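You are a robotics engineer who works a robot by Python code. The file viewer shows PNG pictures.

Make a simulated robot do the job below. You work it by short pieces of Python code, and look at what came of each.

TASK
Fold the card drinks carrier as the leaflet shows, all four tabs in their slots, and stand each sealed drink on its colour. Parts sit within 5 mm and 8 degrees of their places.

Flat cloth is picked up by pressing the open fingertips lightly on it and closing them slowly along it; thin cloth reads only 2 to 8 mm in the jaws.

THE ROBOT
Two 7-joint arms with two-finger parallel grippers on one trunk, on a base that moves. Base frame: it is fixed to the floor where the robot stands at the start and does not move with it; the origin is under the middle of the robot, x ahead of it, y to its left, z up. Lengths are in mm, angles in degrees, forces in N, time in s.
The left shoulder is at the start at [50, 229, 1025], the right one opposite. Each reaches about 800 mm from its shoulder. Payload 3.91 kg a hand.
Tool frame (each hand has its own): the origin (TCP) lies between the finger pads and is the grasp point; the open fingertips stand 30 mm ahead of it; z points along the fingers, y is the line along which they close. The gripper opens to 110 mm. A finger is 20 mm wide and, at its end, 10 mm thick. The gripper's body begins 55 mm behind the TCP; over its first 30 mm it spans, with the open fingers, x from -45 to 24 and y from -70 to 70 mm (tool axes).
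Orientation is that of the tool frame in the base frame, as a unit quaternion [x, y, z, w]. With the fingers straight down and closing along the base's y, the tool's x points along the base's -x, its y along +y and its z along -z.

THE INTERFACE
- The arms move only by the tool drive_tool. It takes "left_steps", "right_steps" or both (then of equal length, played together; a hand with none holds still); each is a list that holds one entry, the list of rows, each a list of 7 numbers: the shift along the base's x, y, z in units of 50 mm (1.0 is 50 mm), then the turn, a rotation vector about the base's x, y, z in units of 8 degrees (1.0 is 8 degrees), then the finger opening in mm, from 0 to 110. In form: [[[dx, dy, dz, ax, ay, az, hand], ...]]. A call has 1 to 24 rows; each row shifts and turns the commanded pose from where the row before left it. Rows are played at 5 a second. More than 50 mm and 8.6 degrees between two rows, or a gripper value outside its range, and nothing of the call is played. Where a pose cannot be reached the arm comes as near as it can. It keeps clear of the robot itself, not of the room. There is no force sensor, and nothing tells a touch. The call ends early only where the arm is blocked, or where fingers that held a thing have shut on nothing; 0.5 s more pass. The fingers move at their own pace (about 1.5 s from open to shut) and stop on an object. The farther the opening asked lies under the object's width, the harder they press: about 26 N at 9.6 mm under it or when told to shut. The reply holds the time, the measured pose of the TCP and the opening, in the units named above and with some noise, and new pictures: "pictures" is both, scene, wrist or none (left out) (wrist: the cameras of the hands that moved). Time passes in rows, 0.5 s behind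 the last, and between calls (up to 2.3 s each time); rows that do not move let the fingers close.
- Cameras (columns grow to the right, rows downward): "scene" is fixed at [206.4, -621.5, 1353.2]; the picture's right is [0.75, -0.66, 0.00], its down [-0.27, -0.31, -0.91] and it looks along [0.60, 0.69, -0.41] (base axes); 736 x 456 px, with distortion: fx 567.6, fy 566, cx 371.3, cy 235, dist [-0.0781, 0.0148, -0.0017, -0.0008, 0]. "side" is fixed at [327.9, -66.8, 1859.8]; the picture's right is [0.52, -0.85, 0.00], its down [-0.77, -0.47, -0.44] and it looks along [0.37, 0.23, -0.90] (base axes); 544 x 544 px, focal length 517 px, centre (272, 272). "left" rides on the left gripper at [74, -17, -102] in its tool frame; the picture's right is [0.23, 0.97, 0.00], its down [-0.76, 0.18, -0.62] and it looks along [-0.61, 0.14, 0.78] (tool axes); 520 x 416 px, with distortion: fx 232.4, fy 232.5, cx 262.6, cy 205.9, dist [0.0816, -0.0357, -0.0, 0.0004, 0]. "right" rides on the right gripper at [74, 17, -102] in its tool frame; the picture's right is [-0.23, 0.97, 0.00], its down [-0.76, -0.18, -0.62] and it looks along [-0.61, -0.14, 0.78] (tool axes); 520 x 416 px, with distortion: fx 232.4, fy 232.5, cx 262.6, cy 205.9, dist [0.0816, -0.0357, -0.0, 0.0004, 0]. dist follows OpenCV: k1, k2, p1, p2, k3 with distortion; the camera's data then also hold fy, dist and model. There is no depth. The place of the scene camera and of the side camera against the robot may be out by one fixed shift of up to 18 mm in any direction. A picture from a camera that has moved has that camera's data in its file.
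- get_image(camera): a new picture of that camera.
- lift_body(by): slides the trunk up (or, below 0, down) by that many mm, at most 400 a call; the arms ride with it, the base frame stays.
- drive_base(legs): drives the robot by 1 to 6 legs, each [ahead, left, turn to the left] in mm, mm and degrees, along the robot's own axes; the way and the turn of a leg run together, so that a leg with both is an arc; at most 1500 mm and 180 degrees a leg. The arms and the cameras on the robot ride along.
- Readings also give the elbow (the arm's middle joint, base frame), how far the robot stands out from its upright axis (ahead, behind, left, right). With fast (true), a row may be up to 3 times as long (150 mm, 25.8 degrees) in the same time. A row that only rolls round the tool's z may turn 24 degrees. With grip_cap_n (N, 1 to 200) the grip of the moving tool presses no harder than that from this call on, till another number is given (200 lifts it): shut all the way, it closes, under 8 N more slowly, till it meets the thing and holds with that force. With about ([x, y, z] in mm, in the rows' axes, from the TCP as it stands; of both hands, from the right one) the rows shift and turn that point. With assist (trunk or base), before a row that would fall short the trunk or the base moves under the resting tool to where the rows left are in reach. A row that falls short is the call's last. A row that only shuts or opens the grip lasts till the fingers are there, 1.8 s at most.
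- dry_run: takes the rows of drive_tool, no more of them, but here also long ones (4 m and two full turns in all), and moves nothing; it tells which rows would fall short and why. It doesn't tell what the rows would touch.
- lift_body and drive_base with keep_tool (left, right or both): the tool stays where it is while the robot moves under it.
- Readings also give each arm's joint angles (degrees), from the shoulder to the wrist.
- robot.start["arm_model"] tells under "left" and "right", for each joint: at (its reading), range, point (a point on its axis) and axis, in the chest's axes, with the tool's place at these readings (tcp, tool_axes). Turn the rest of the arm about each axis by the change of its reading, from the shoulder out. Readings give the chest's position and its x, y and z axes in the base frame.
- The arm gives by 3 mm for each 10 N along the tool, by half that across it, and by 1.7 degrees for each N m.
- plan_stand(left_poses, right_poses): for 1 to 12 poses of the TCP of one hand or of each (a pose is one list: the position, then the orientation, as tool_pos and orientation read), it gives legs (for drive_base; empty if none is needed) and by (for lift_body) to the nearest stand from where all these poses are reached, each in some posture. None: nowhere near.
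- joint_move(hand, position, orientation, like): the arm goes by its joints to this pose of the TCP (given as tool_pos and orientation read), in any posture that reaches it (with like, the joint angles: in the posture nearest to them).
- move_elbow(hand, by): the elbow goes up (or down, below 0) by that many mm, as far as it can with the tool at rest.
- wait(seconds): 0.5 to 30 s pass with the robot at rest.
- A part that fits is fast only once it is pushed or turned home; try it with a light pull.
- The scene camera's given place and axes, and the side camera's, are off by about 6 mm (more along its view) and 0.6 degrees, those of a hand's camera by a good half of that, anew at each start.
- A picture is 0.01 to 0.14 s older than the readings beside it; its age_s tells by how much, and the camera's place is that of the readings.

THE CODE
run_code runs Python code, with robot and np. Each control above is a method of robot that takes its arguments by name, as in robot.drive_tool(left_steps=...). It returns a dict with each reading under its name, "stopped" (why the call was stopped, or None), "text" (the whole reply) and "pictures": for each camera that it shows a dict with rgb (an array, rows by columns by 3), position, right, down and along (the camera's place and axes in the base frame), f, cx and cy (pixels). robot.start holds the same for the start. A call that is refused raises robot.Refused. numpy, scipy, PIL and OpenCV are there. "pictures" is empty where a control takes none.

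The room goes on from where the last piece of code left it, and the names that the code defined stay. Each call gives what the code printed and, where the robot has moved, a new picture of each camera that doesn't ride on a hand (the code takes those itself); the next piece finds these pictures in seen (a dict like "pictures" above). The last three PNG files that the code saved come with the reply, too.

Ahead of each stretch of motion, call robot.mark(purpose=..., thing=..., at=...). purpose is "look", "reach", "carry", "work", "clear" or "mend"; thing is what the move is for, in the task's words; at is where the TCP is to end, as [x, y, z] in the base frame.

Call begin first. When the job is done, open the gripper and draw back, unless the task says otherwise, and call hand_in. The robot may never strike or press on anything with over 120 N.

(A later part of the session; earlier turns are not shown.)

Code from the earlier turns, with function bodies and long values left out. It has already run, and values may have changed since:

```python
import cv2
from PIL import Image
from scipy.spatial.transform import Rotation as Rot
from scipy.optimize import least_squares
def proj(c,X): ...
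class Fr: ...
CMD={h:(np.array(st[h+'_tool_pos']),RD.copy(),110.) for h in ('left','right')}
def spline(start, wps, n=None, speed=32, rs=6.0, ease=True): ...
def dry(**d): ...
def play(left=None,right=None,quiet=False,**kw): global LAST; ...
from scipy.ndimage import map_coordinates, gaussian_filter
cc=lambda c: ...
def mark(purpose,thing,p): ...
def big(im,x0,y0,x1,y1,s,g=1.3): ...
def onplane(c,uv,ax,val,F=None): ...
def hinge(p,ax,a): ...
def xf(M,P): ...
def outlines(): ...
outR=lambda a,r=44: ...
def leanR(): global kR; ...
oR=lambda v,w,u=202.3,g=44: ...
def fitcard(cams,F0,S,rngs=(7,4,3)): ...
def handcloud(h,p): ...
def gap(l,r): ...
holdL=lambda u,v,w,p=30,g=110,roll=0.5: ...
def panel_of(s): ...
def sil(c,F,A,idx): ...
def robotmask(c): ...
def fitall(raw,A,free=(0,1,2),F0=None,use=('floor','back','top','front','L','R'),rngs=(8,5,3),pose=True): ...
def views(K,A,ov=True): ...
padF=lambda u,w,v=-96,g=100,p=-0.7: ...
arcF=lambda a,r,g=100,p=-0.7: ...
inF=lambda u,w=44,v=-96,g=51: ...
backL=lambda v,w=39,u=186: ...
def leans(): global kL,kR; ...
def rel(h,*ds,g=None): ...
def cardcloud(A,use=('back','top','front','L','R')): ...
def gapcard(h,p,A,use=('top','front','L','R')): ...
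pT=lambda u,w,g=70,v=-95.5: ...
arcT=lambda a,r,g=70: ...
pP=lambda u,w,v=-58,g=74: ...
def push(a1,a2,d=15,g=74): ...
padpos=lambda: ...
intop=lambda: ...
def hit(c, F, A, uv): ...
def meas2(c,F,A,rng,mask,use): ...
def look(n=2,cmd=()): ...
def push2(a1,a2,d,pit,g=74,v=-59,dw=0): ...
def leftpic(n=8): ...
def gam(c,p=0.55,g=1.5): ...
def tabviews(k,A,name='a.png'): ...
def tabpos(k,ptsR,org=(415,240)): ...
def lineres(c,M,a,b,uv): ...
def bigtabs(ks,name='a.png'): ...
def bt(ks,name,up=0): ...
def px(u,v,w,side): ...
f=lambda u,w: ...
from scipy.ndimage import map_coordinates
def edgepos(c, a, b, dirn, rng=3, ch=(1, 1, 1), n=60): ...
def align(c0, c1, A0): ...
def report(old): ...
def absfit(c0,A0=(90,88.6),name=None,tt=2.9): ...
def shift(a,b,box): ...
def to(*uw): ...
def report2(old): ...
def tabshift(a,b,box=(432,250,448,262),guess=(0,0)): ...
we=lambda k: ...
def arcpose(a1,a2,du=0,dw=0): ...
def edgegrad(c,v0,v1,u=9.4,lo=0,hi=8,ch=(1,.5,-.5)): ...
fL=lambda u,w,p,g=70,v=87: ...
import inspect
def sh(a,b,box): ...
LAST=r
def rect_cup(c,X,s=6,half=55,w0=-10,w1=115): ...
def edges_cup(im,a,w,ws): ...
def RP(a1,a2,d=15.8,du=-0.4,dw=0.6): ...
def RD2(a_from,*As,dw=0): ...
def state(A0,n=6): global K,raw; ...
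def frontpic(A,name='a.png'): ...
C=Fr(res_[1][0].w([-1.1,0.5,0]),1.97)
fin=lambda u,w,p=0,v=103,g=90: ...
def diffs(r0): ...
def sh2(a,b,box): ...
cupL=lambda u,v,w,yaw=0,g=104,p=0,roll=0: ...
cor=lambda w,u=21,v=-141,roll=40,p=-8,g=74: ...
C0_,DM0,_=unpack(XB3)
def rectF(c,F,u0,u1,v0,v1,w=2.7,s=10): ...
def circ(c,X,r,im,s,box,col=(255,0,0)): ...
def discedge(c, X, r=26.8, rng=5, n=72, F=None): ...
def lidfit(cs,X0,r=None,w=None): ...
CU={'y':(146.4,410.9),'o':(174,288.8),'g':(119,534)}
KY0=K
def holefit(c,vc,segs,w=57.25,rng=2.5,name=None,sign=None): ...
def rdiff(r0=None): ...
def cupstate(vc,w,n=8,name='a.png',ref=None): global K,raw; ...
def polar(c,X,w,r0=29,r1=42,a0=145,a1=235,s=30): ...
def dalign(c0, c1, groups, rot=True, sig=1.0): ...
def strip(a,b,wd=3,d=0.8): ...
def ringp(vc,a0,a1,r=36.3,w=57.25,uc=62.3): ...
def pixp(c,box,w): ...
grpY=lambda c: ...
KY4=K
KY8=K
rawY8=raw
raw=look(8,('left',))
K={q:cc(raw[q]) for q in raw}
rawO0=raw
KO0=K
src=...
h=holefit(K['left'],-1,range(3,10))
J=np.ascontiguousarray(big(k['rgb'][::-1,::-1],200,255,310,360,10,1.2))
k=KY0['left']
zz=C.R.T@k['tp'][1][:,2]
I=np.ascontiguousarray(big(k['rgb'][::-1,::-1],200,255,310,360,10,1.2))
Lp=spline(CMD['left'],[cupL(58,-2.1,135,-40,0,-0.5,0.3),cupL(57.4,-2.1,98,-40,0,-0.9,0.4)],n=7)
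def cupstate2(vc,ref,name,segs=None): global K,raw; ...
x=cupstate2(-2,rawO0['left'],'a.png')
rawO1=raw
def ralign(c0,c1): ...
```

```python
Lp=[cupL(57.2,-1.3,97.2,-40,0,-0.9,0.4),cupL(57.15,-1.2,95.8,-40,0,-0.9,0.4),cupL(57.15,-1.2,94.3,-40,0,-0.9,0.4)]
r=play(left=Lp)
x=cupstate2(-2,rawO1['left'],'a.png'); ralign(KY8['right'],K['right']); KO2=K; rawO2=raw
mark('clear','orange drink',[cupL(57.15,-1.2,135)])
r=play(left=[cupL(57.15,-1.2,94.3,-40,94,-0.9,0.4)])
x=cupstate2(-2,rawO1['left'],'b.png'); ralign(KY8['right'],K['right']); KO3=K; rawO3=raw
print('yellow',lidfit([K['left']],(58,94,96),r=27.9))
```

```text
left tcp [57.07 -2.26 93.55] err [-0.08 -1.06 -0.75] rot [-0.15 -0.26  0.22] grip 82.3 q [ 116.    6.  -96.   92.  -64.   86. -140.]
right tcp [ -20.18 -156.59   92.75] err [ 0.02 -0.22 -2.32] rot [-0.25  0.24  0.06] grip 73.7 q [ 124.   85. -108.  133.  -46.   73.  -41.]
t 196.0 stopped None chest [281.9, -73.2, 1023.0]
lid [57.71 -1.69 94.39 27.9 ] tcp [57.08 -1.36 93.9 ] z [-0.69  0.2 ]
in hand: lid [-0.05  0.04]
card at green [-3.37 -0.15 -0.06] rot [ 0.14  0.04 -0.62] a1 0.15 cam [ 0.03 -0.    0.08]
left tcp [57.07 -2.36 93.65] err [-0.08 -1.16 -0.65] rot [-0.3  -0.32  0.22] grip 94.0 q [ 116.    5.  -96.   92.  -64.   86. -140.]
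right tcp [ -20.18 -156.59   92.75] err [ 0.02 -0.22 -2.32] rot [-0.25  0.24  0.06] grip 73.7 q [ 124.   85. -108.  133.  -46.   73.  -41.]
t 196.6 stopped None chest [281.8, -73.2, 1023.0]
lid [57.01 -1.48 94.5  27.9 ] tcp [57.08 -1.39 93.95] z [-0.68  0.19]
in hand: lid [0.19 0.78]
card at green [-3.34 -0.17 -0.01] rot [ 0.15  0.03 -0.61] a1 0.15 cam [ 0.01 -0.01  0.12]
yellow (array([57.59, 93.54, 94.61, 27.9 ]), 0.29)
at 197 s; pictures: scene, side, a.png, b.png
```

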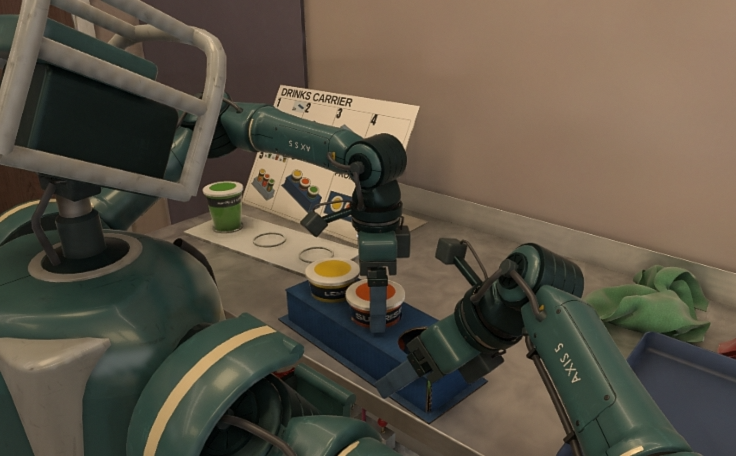

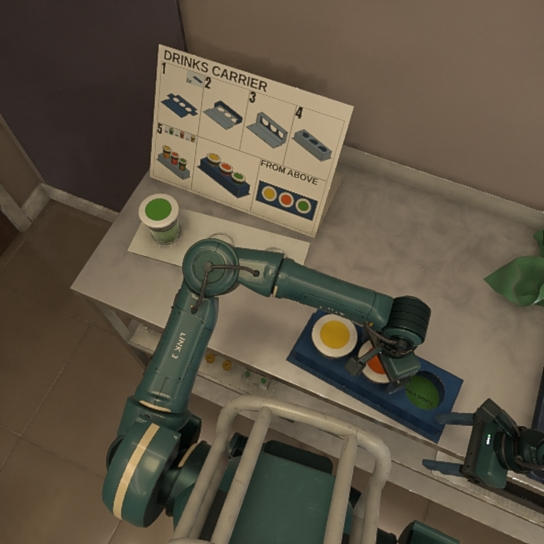

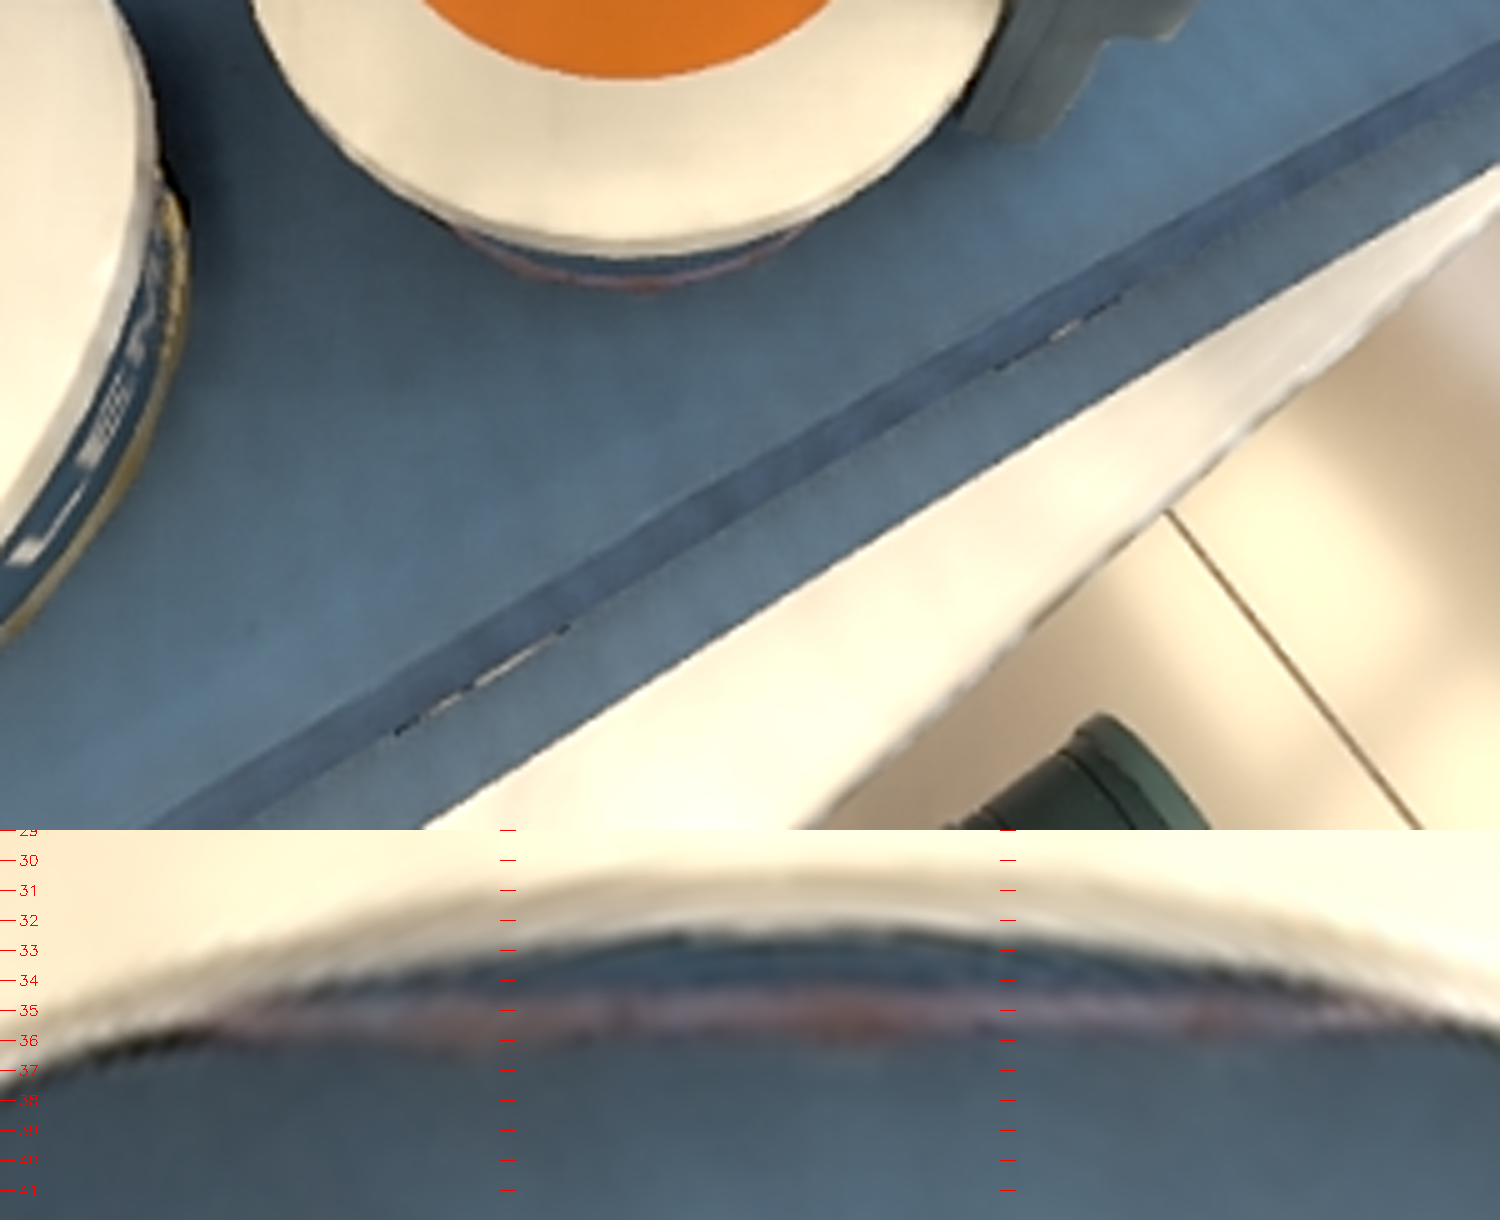

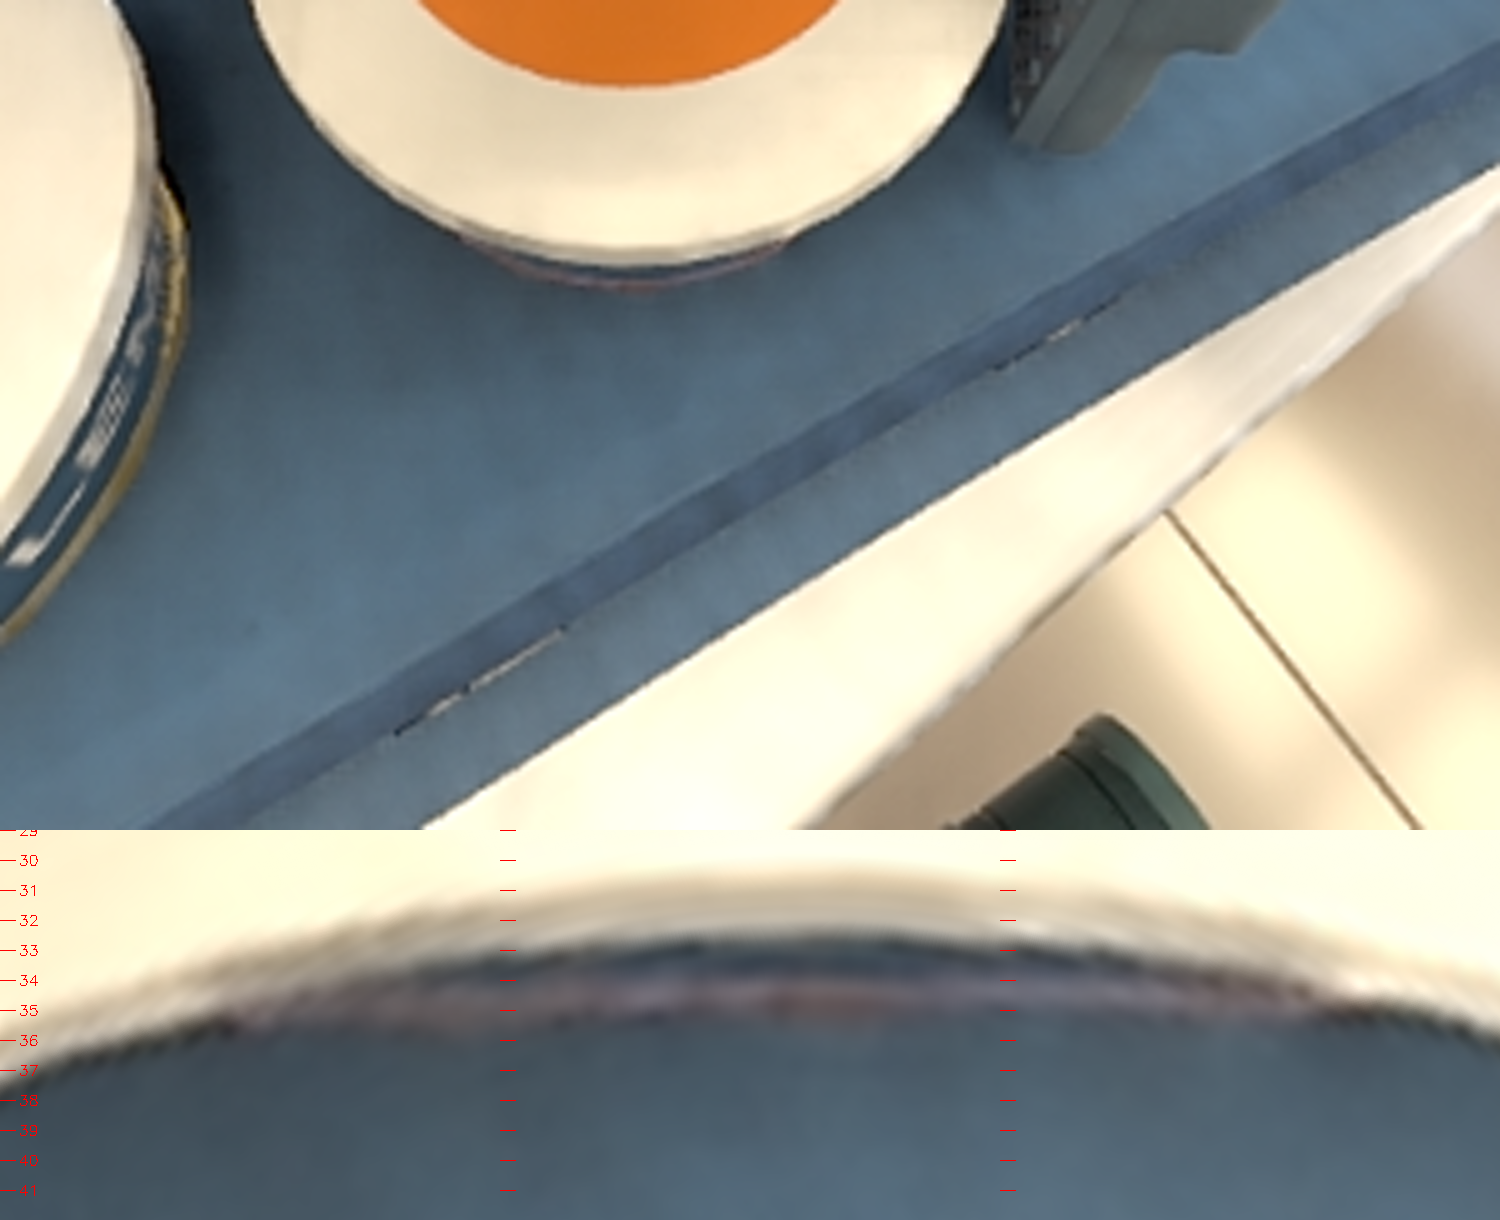

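```python
X=CU['g']
Lp=[cupL(57.15,-1.2,102,-40,94,-0.8,0.3),cupL(57.2,-1.2,117,-40,94,-0.5,0.2),cupL(57.5,0,133,-40,94)]
Lp+=spline(Lp[-1],[cupL(62,35,152,-36,102),cupL(116,505,154,33,102),cupL(*X,133,35,102),cupL(*X,99,35,102)],n=19); Lp[-1]=cupL(*X,99,35,96)
Rp=spline(CMD['right'],[cor(80,19,-155),cor(135,15,-255,48)],n=10)
Lc=[cupL(*X,w,35,0) for w in (103,112,128)]
Lc+=spline(Lc[-1],[cupL(114,505,168,33,0),cupL(85,230,208,0,0),cupL(60,-60,210,-36,0),cupL(57,-95,195,-40,0,0,.3),cupL(57,-96,160,-40,0,0,.4)],n=21)
print([(gap(p[:2]+(82,),Rp[-1]),round(min(np.linalg.norm(C.l(p[0])[:2]-q) for q in ([58,94],[57,-1.5]))),round(C.l(p[0])[2])) for p in Lc+[cupL(57,-96,95,-40)]])
print(max(np.linalg.norm(b[0]-a[0]) for L in (Lp,Lc) for a,b in zip(L,L[1:])))
r=dry(left=Lp[1::2]+Lc[1::2]+[cupL(57,-96,95,-40)],right=Rp[1::2]); assert 'every row' in r['text']
mark('reach','green drink',Lp)
r=play(left=Lp,right=Rp)
kG=cc(look(3,('left',))['left']); xo,_=lidfit([kG],(*X,101),r=27.9); print(xo,C.l(kG['tp'][0]))
assert np.linalg.norm(xo[:2]-C.l(kG['tp'][0])[:2])<2
r=play(left=[cupL(*X,99,35,0)],grip_cap_n=15,quiet=True); print(LAST['left_grip_width'])
assert 76<LAST['left_grip_width']<86
mark('carry','green drink',[cupL(57,-96,95)])
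r=play(left=Lc)
raw=look(8,('left','right')); K={q:cc(raw[q]) for q in raw}; rawG0=raw; KG0=K
x,_=lidfit([K['left']],(58,-96,161),r=27.9); print('lid',x,'tcp',C.l(K['left']['tp'][0]),'z',np.degrees(C.R.T@K['left']['tp'][1][:,2]))
h=holefit(K['left'],-96,range(3,10),u0=57); print('hole',h,'orange',lidfit([K['left']],(57,-1.5,95),r=27.9))
Image.fromarray(big(K['left']['rgb'][::-1,::-1],0,130,520,416,2.6)).save('a.png'); Image.fromarray(big(K['right']['rgb'][::-1,::-1],0,130,520,416,2.6)).save('b.png')
```

```text
[(679, 444, 103), (680, 444, 112), (681, 444, 128), (674, 434, 146), (664, 420, 165), (649, 401, 173), (631, 376, 181), (608, 345, 188), (581, 309, 194), (542, 270, 200), (501, 227, 204), (460, 184, 207), (420, 142, 208), (382, 101, 208), (341, 60, 209), (299, 23, 209), (256, 27, 210), (216, 35, 210), (179, 8, 210), (145, 34, 210), (115, 63, 210), (86, 91, 199), (83, 94, 182), (88, 94, 160), (67, 95, 95)]
43.54883764766591
every row is in reach
left tcp [118.66 534.44  98.55] err [-0.34  0.44 -0.45] rot [-0.33 -0.1   0.01] grip 96.0 q [ 120.   64. -111.   75.  -79.  100. -141.]
right tcp [ -26.04 -274.56  166.75] err [-1.64  0.37  0.35] rot [-0.37  0.08  0.21] grip 73.7 q [ 135.   99. -105.  117.  -35.  100.  -51.]
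t 201.6 stopped None chest [281.8, -73.2, 1023.4]
[119.61 533.51 100.56  27.9 ] [118.67 535.03  98.55]
82.1
left tcp [ 57.68 -95.23 159.25] err [ 0.68  0.77 -0.75] rot [-0.44 -0.11 -0.04] grip 82.1 q [ 121.  -13.  -91.   68.  -59.   94. -143.]
right tcp [ -25.63 -274.28  166.35] err [-1.23  0.66 -0.05] rot [-0.37  0.08  0.21] grip 73.7 q [ 135.   99. -105.  117.  -35.   99.  -51.]
t 208.4 stopped None chest [281.4, -73.9, 1023.9]
lid [ 57.46 -95.37 161.84  27.9 ] tcp [ 57.36 -95.49 159.98] z [  0.07  -0.03 -57.3 ]
hole (array([ 57.26, -96.43]), 0.07) orange (array([56.78, -1.51, 94.64, 27.9 ]), 0.24)
at 208 s; pictures: scene, side, a.png, b.png
```

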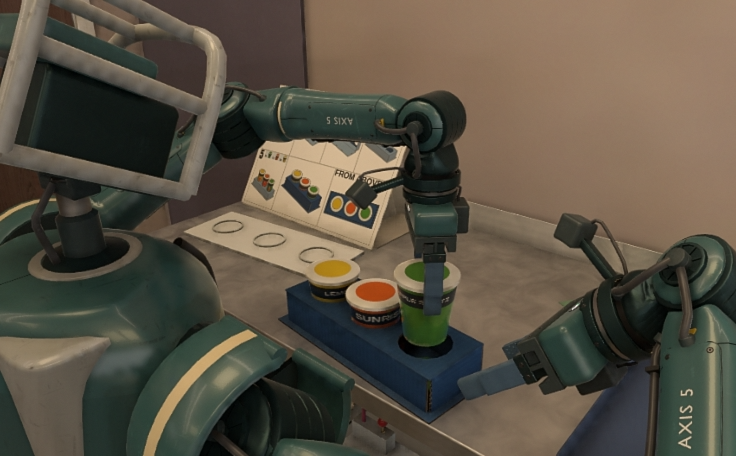

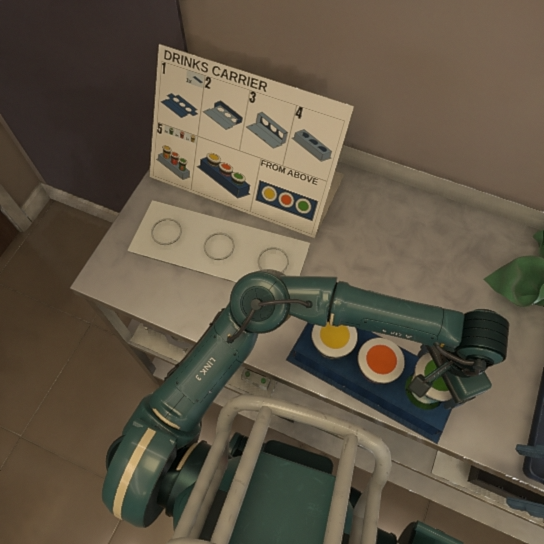

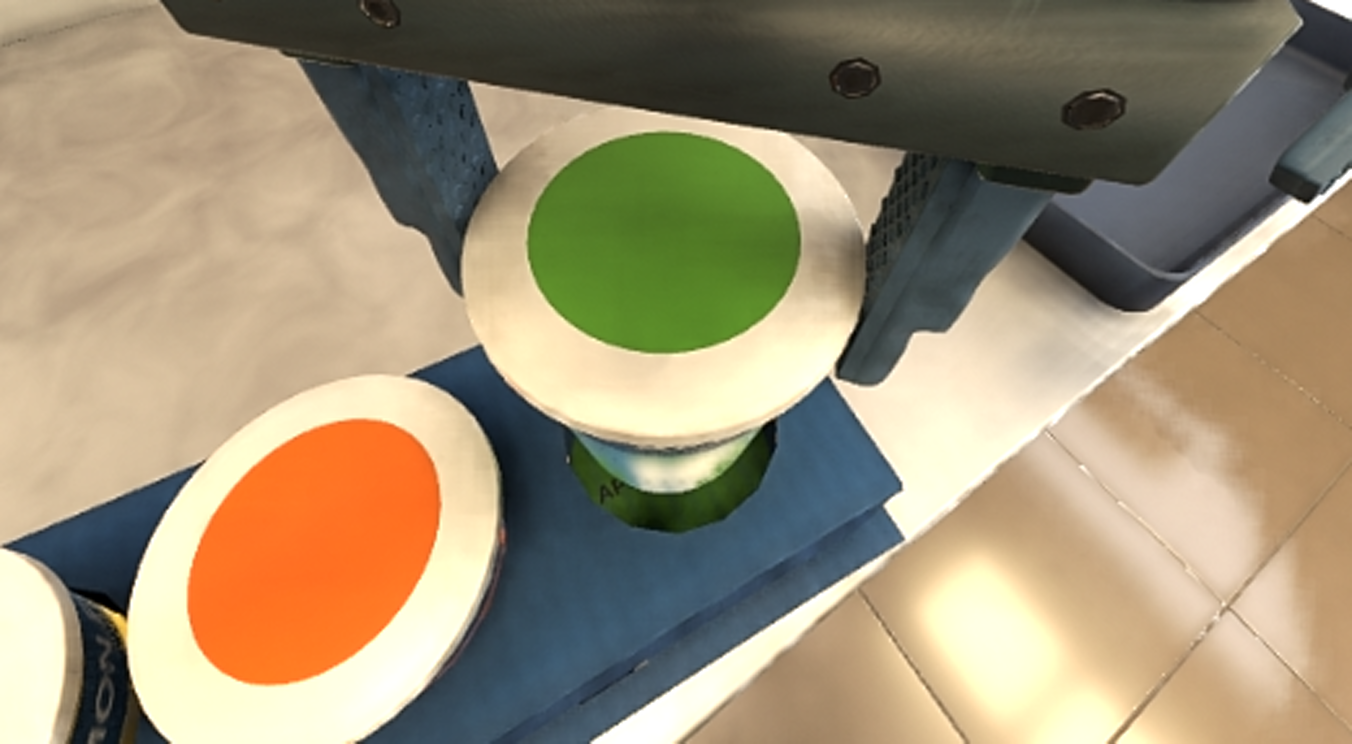

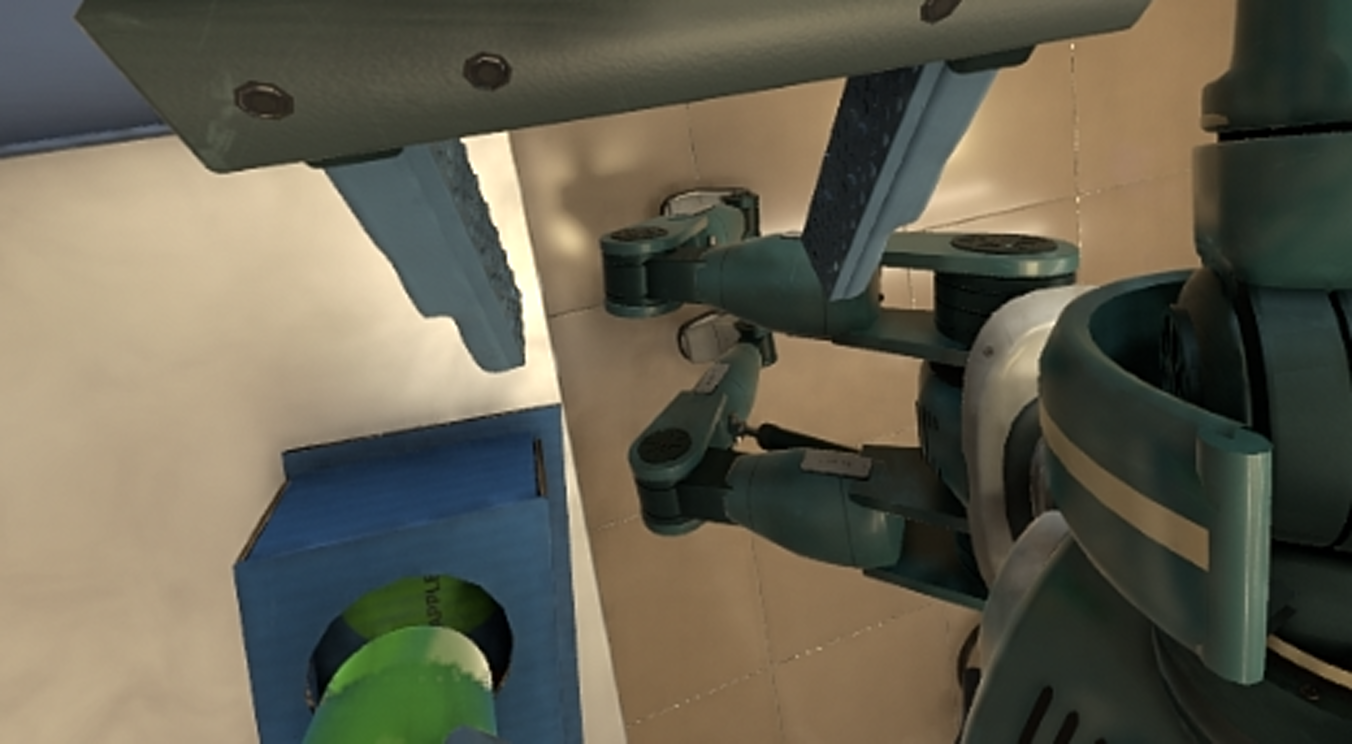

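```python
Lp=spline(CMD['left'],[cupL(57.1,-96.4,130,-40,0,-0.3,0.4),cupL(57.0,-96.4,99,-40,0,-0.7,0.4)],n=7)
r=play(left=Lp)
x=cupstate2(-96,rawG0['left'],'a.png'); KG1=K; rawG1=raw
def rdiff2(r0): print('right cam',{nm:sh(r0['right'],raw['right'],box) for nm,box in (('floor rear corner',(100,295,125,312)),('floor front corner',(200,280,216,294)),('top rear corner',(82,338,100,362)),('tray',(0,172,60,196)))})
rdiff2(rawG0); print('orange',lidfit([K['left']],(57,-1.5,95),r=27.9))
```

```text
left tcp [ 56.82 -96.81  98.35] err [-0.18 -0.41 -0.65] rot [-0.45 -0.19 -0.04] grip 82.1 q [ 116.  -12.  -96.   74.  -61.   87. -141.]
right tcp [ -25.63 -274.28  166.35] err [-1.23  0.66 -0.05] rot [-0.37  0.08  0.21] grip 73.7 q [ 135.   99. -105.  117.  -35.  100.  -51.]
t 210.2 stopped None chest [281.4, -73.9, 1023.8]
lid [ 57.32 -96.39 100.43  27.9 ] tcp [ 57.06 -96.39  98.86] z [-0.51 -0.06]
in hand: lid [ 0.15 -0.  ]
right cam {'floor rear corner': array([0.08, 0.05]), 'floor front corner': array([-0.72,  0.16]), 'top rear corner': array([0.04, 0.17]), 'tray': array([ 0.58, -0.02])}
orange (array([56.69, -0.71, 95.99, 27.9 ]), 0.22)
at 210 s; pictures: scene, side, a.png
```

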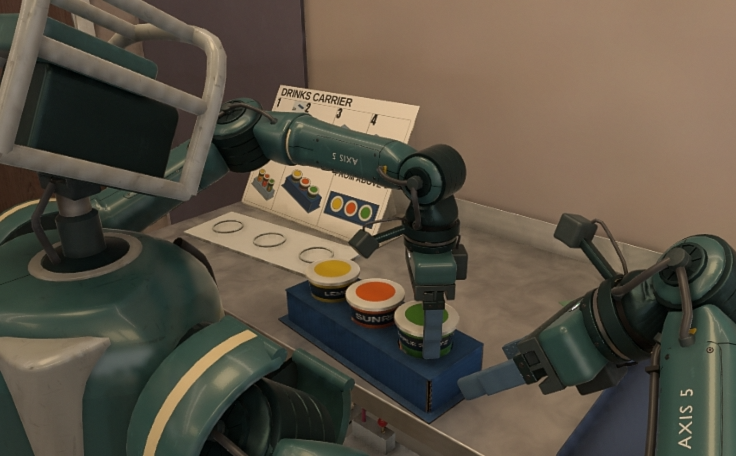

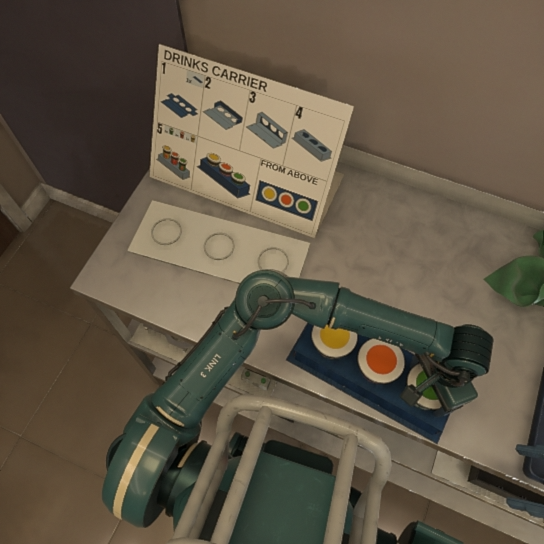

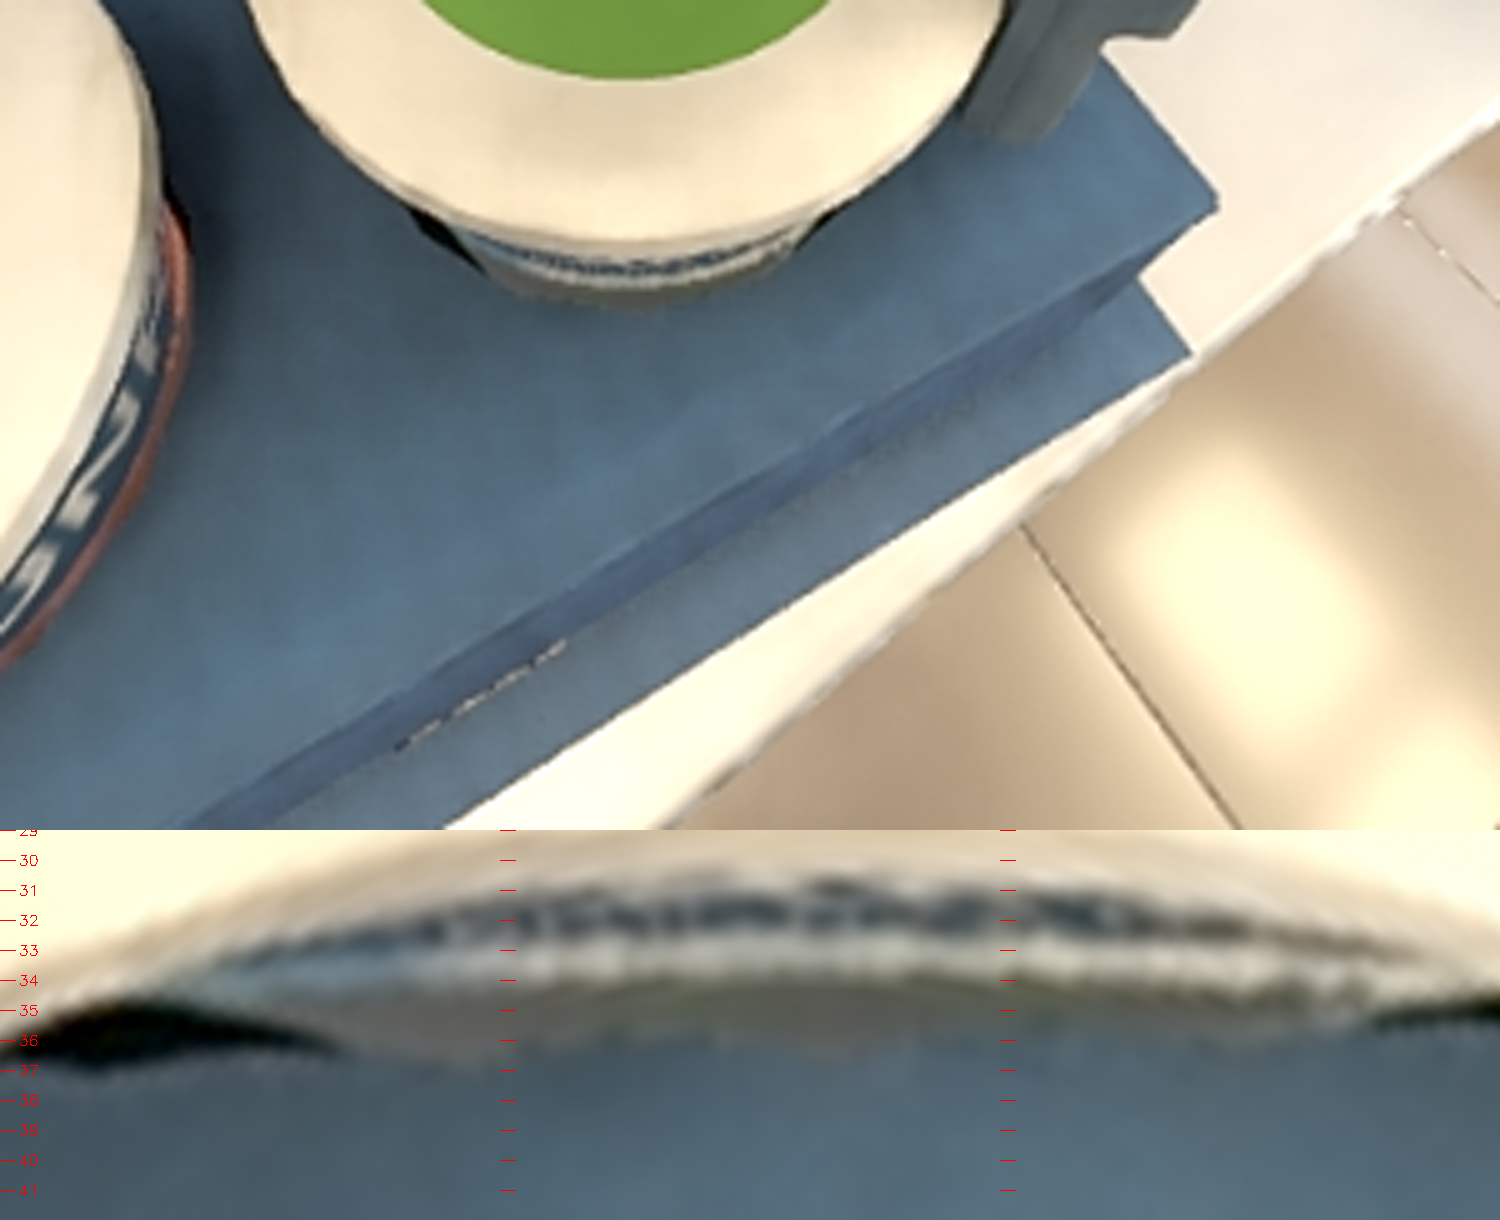

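```python
Lp=[cupL(56.7,-96.0,97,-40,0,-0.7,0.4),cupL(56.65,-95.9,95,-40,0,-0.7,0.4),cupL(56.65,-95.9,93.3,-40,0,-0.7,0.4)]
r=play(left=Lp,quiet=True)
x=cupstate2(-96,rawG0['left'],'a.png'); KG2=K; rdiff2(rawG0)
mark('clear','green drink',[cupL(40,110,190)])
r=play(left=[cupL(56.65,-95.9,93.3,-40,94,-0.7,0.4)])
x=cupstate2(-96,rawG0['left'],'b.png'); KG3=K; rawG3=raw; rdiff2(rawG0); print('orange',lidfit([K['left']],(57,-1.5,95),r=27.9))
Image.fromarray(big(gam(K['right'])['rgb'][::-1,::-1],70,270,240,370,9,1)).save('c.png')
```

```text
lid [ 56.7  -96.41  94.84  27.9 ] tcp [ 56.5  -96.42  93.22] z [-0.48 -0.19]
in hand: lid [ 0.17 -0.01]
right cam {'floor rear corner': array([-0.01, -0.04]), 'floor front corner': array([-0.75,  0.08]), 'top rear corner': array([-0.02, -0.06]), 'tray': array([-0.19, -0.02])}
left tcp [ 57.04 -96.41  93.05] err [ 0.39 -0.51 -0.25] rot [-0.18  0.2   0.11] grip 94.1 q [ 116.  -12.  -96.   74.  -62.   87. -141.]
right tcp [ -25.72 -274.17  166.35] err [-1.33  0.76 -0.05] rot [-0.37  0.08  0.21] grip 73.7 q [ 135.   99. -105.  117.  -35.  100.  -51.]
t 211.8 stopped None chest [281.3, -73.8, 1023.8]
lid [ 56.09 -95.48  95.57  27.9 ] tcp [ 56.8  -95.72  92.98] z [-0.89  0.28]
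in hand: lid [0.7  0.32]
right cam {'floor rear corner': array([-0.05,  0.03]), 'floor front corner': array([-0.72,  0.07]), 'top rear corner': array([-0.09,  0.02]), 'tray': array([-0.46,  0.  ])}
orange (array([56.8 , -0.68, 95.52, 27.9 ]), 0.32)
at 212 s; pictures: scene, side, a.png, b.png, c.png
```

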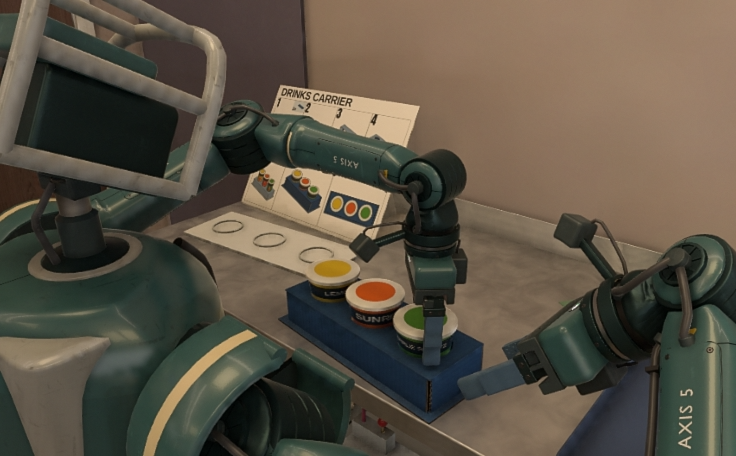

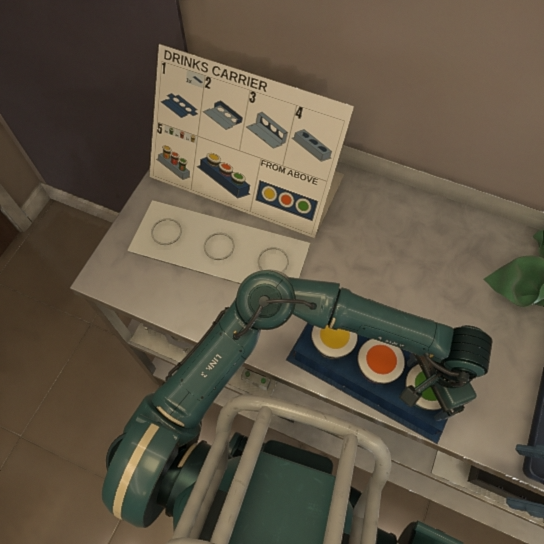

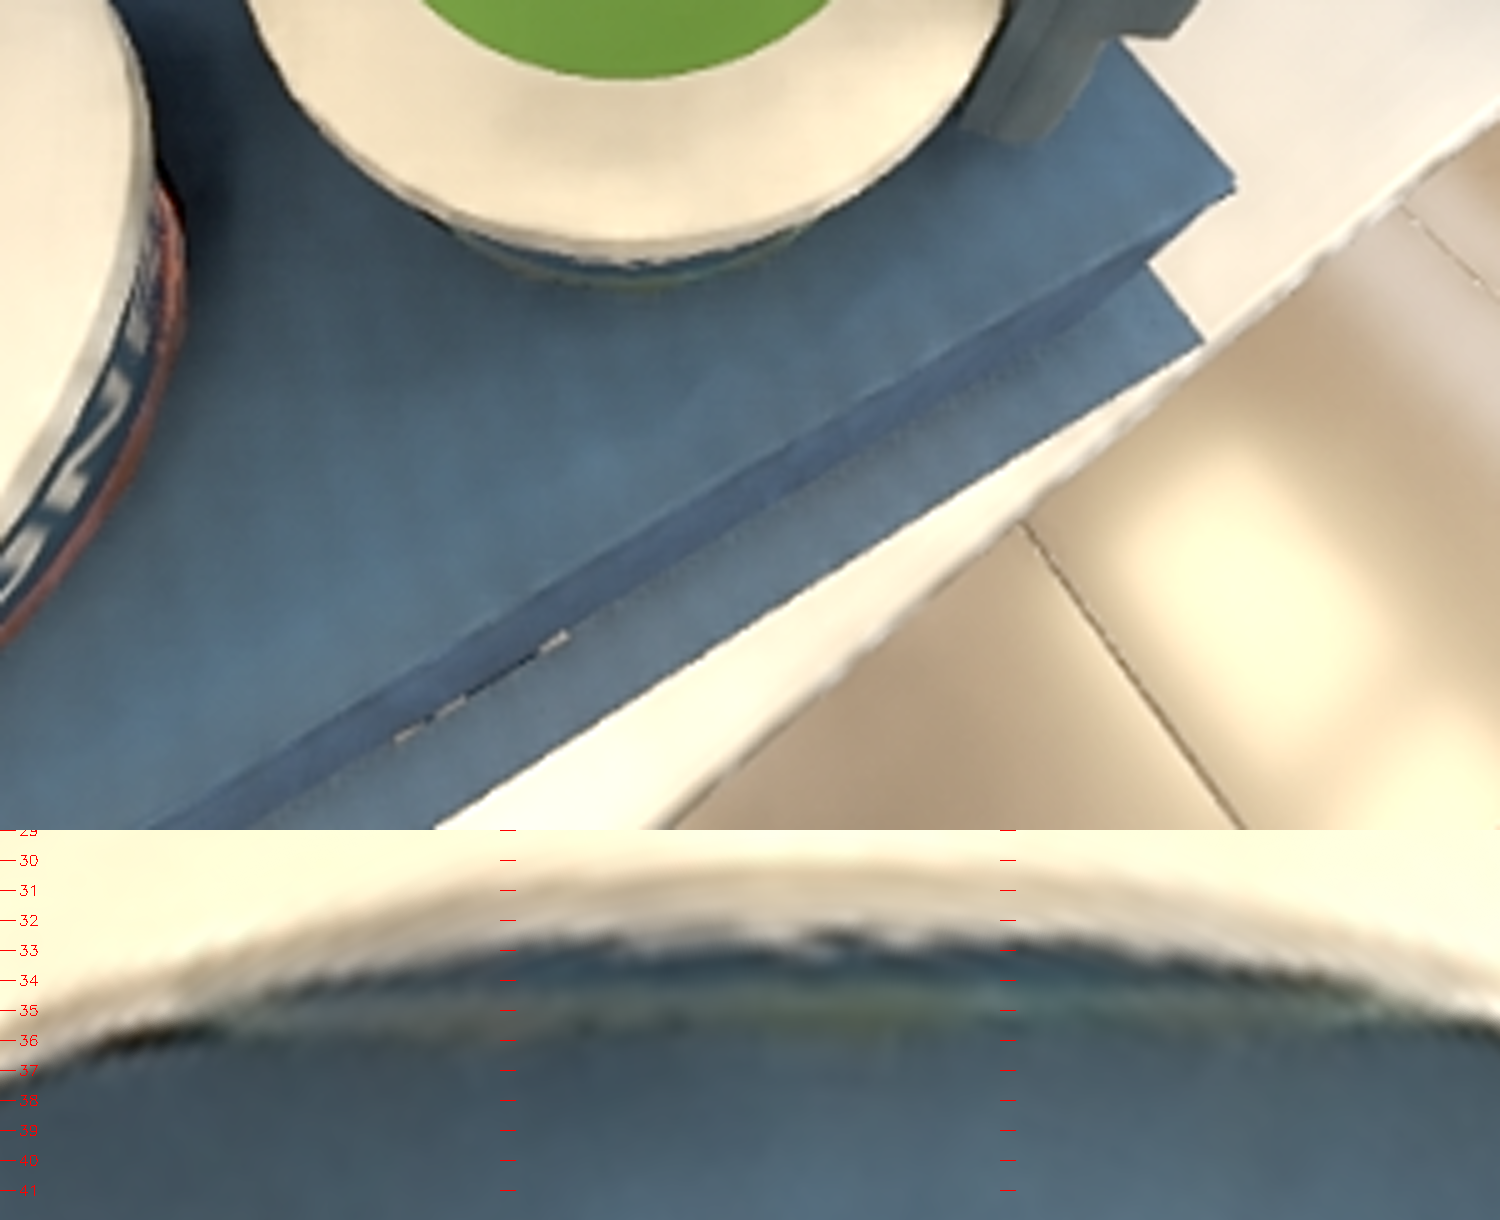

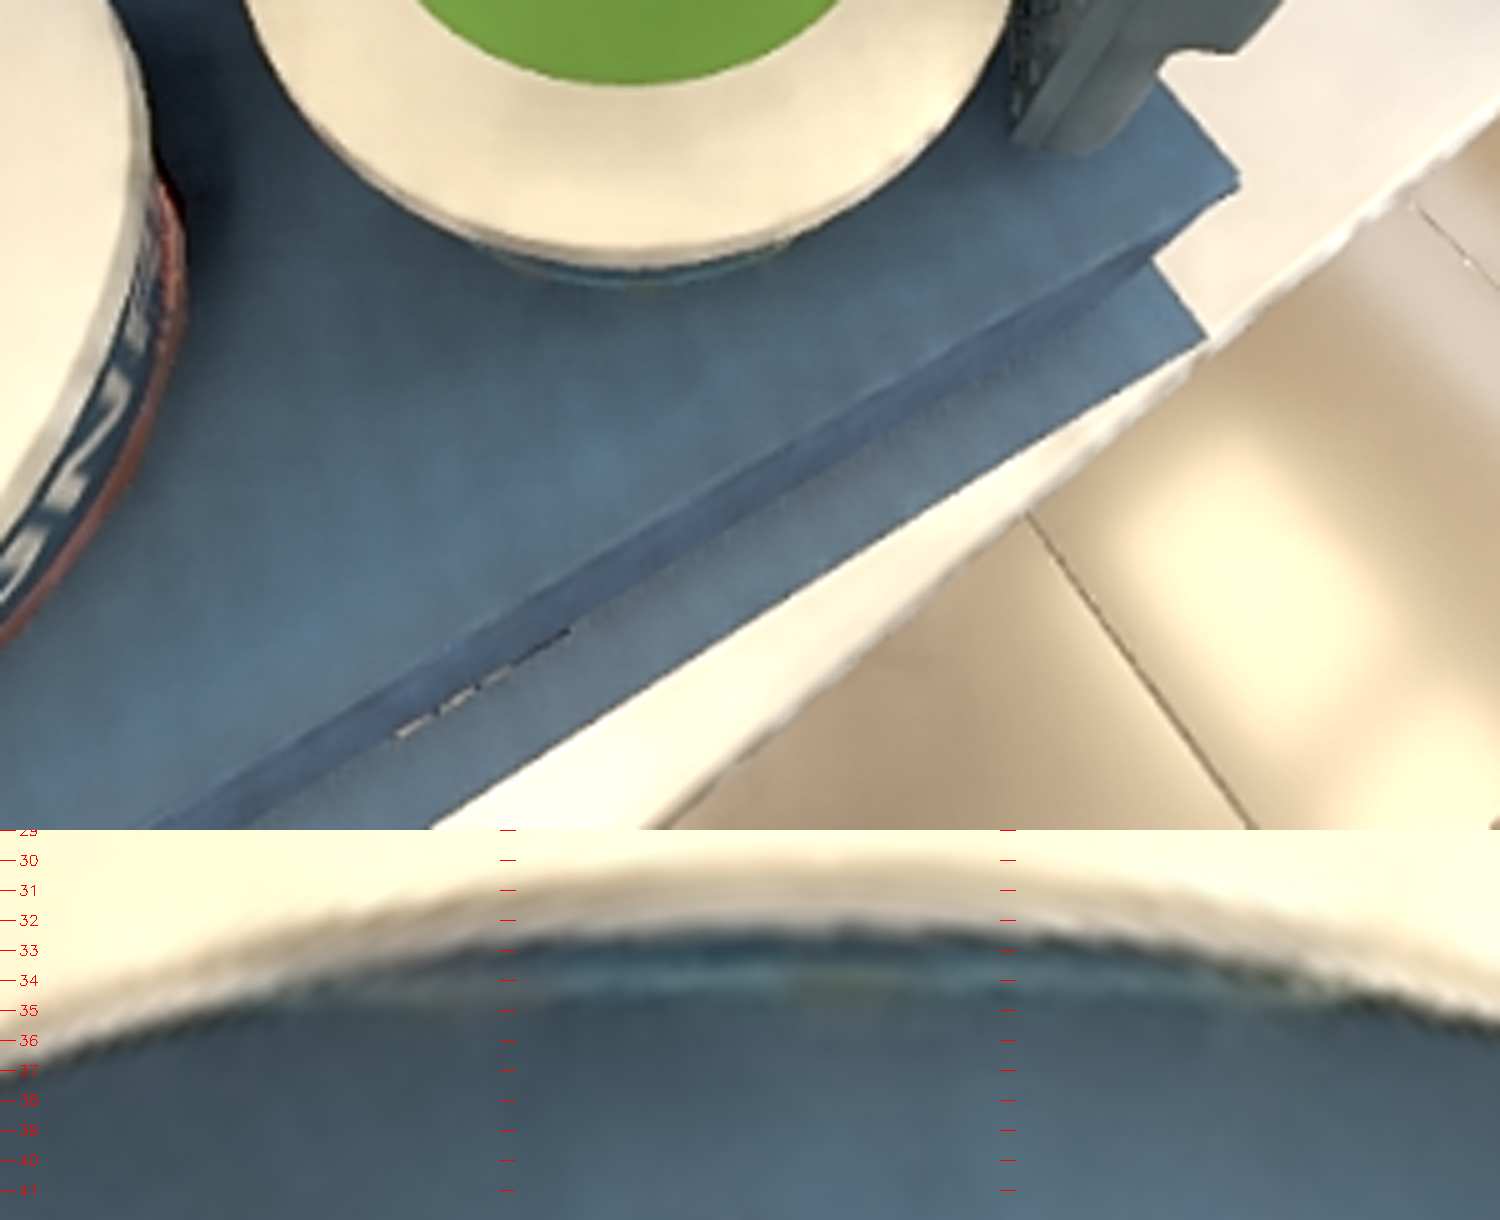

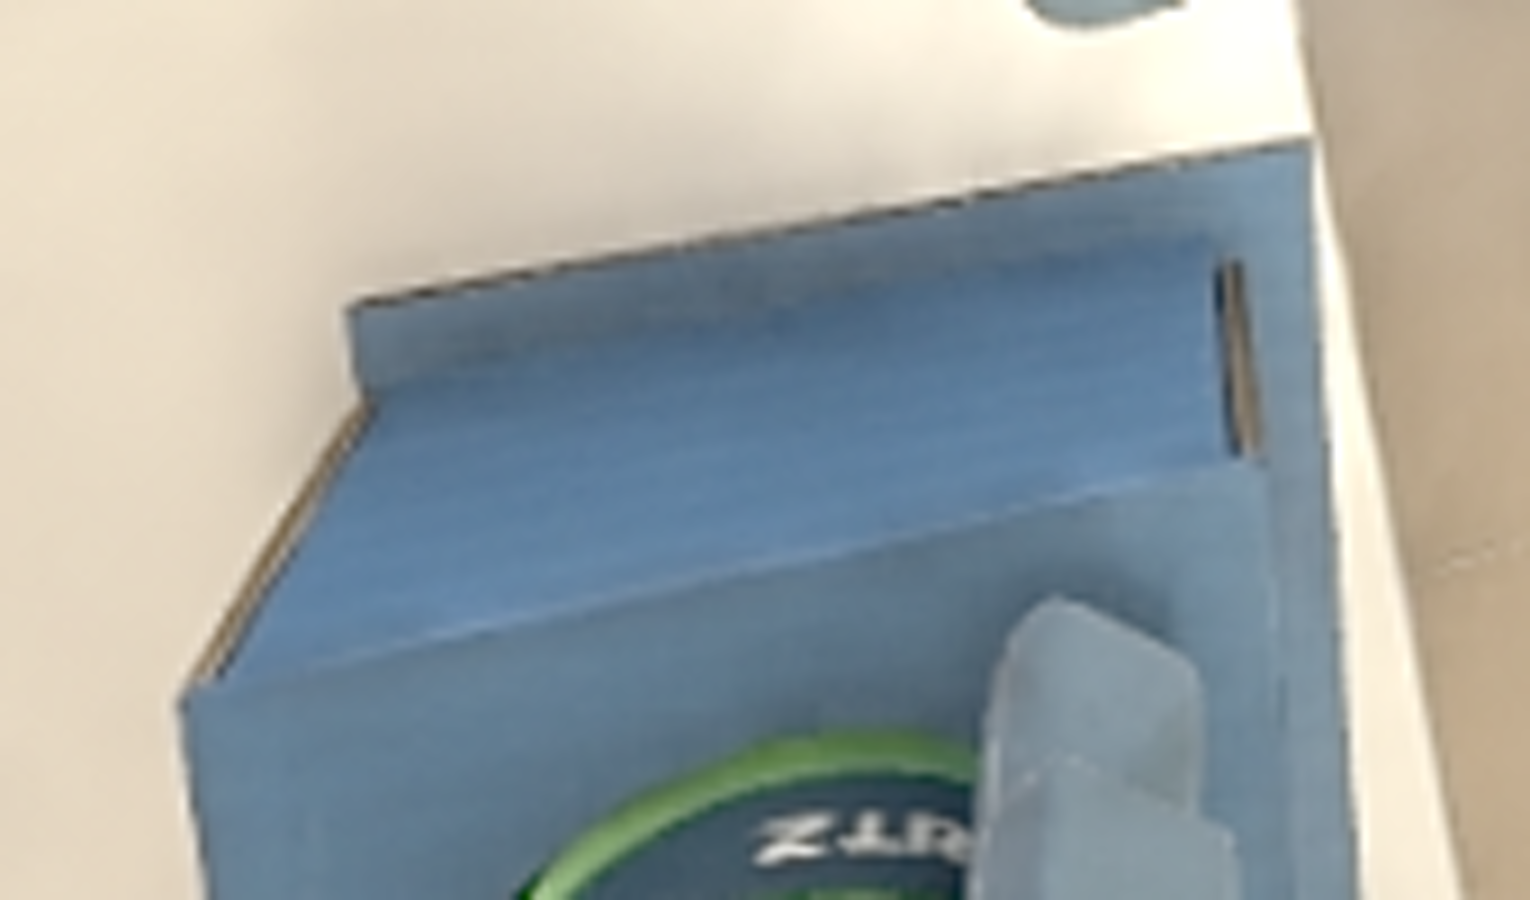

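```python
Lp=[cupL(56.6,-95.9,101,-40,94,-0.6,0.3),cupL(56.5,-95.9,116,-40,94,-0.4,0.2),cupL(56.3,-95,133,-40,94)]
Lp+=spline(Lp[-1],[cupL(54,-58,157,-39,94),cupL(20,240,175,-25,94)],n=12)
r=dry(left=Lp); assert 'every row' in r['text']
mark('clear','card carrier with the drinks',Lp)
r=play(left=Lp)
raw=look(10,('left','right')); K={q:cc(raw[q]) for q in raw}; rdiff2(rawG0)
Cm=C
F0=Fr(C.w([-5.6,-1,0]),C.ang-0.2)
Ff,Af,Kfin=fitall(raw,[90.3,89.8,90,90,90],free=(),F0=F0,use=('floor',),rngs=(5,4,3))
for col,vc in (('yellow',94.6),('orange',0),('green',-94.6)):
    x,e=lidfit([Kfin['left'],Kfin['side'],Kfin['scene']],(57,vc-1,95),r=27.9); print(col,Ff.l(C.w(x[:3]))-[64.1,vc,0],e)
print('card centre moved',np.linalg.norm(Ff.w([58,0,0])-C0_.w([58,0,0])),Ff.ang-C0_.ang)
Image.fromarray(big(gam(K['left'],.7,1.3)['rgb'][::-1,::-1],220,160,520,380,5,1)).save('a.png')
Image.fromarray(big(gam(K['right'],.7,1.3)['rgb'][::-1,::-1],60,265,260,416,6,1)).save('b.png')
Image.fromarray(np.hstack([big(K['scene']['rgb'],265,235,505,435,4,1.5),big(K['side']['rgb'],270,270,480,470,4,1.5)])).save('c.png')
```

```text
every row is in reach
left tcp [ 18.83 238.5  174.55] err [-1.17 -1.5  -0.45] rot [ 0.08 -0.14 -0.04] grip 94.1 q [ 127.   49.  -94.  113.  -58.  101. -143.]
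right tcp [ -25.63 -274.48  166.25] err [-1.24  0.46 -0.15] rot [-0.26 -0.02  0.25] grip 73.7 q [ 135.   99. -105.  117.  -35.   99.  -51.]
t 215.3 stopped None chest [281.4, -74.1, 1024.4]
right cam {'floor rear corner': array([-0.27,  0.31]), 'floor front corner': array([-0.81,  0.16]), 'top rear corner': array([-0.02, -0.14]), 'tray': array([ 0.71, -0.05])}
card [596.93 -86.91   1.65] angles [90.3 89.8 90.  90.  90. ] [(32, 0.1), (25, 0.1), (36, 0.1), (28, 0.2)]
left vis [ 24.01 239.88 173.97] cmd [ 23.91 240.36 175.  ]
right vis [ -17.82 -275.29  166.1 ] cmd [ -17.58 -274.82  166.41]
yellow [-1.86  0.21 95.12] 0.61
orange [-1.71  0.28 94.67] 0.79
green [-1.65  0.18 95.28] 0.46
card centre moved 24.53504623823467 -6.573115296682914
at 215 s; pictures: scene, side, a.png, b.png, c.png
```

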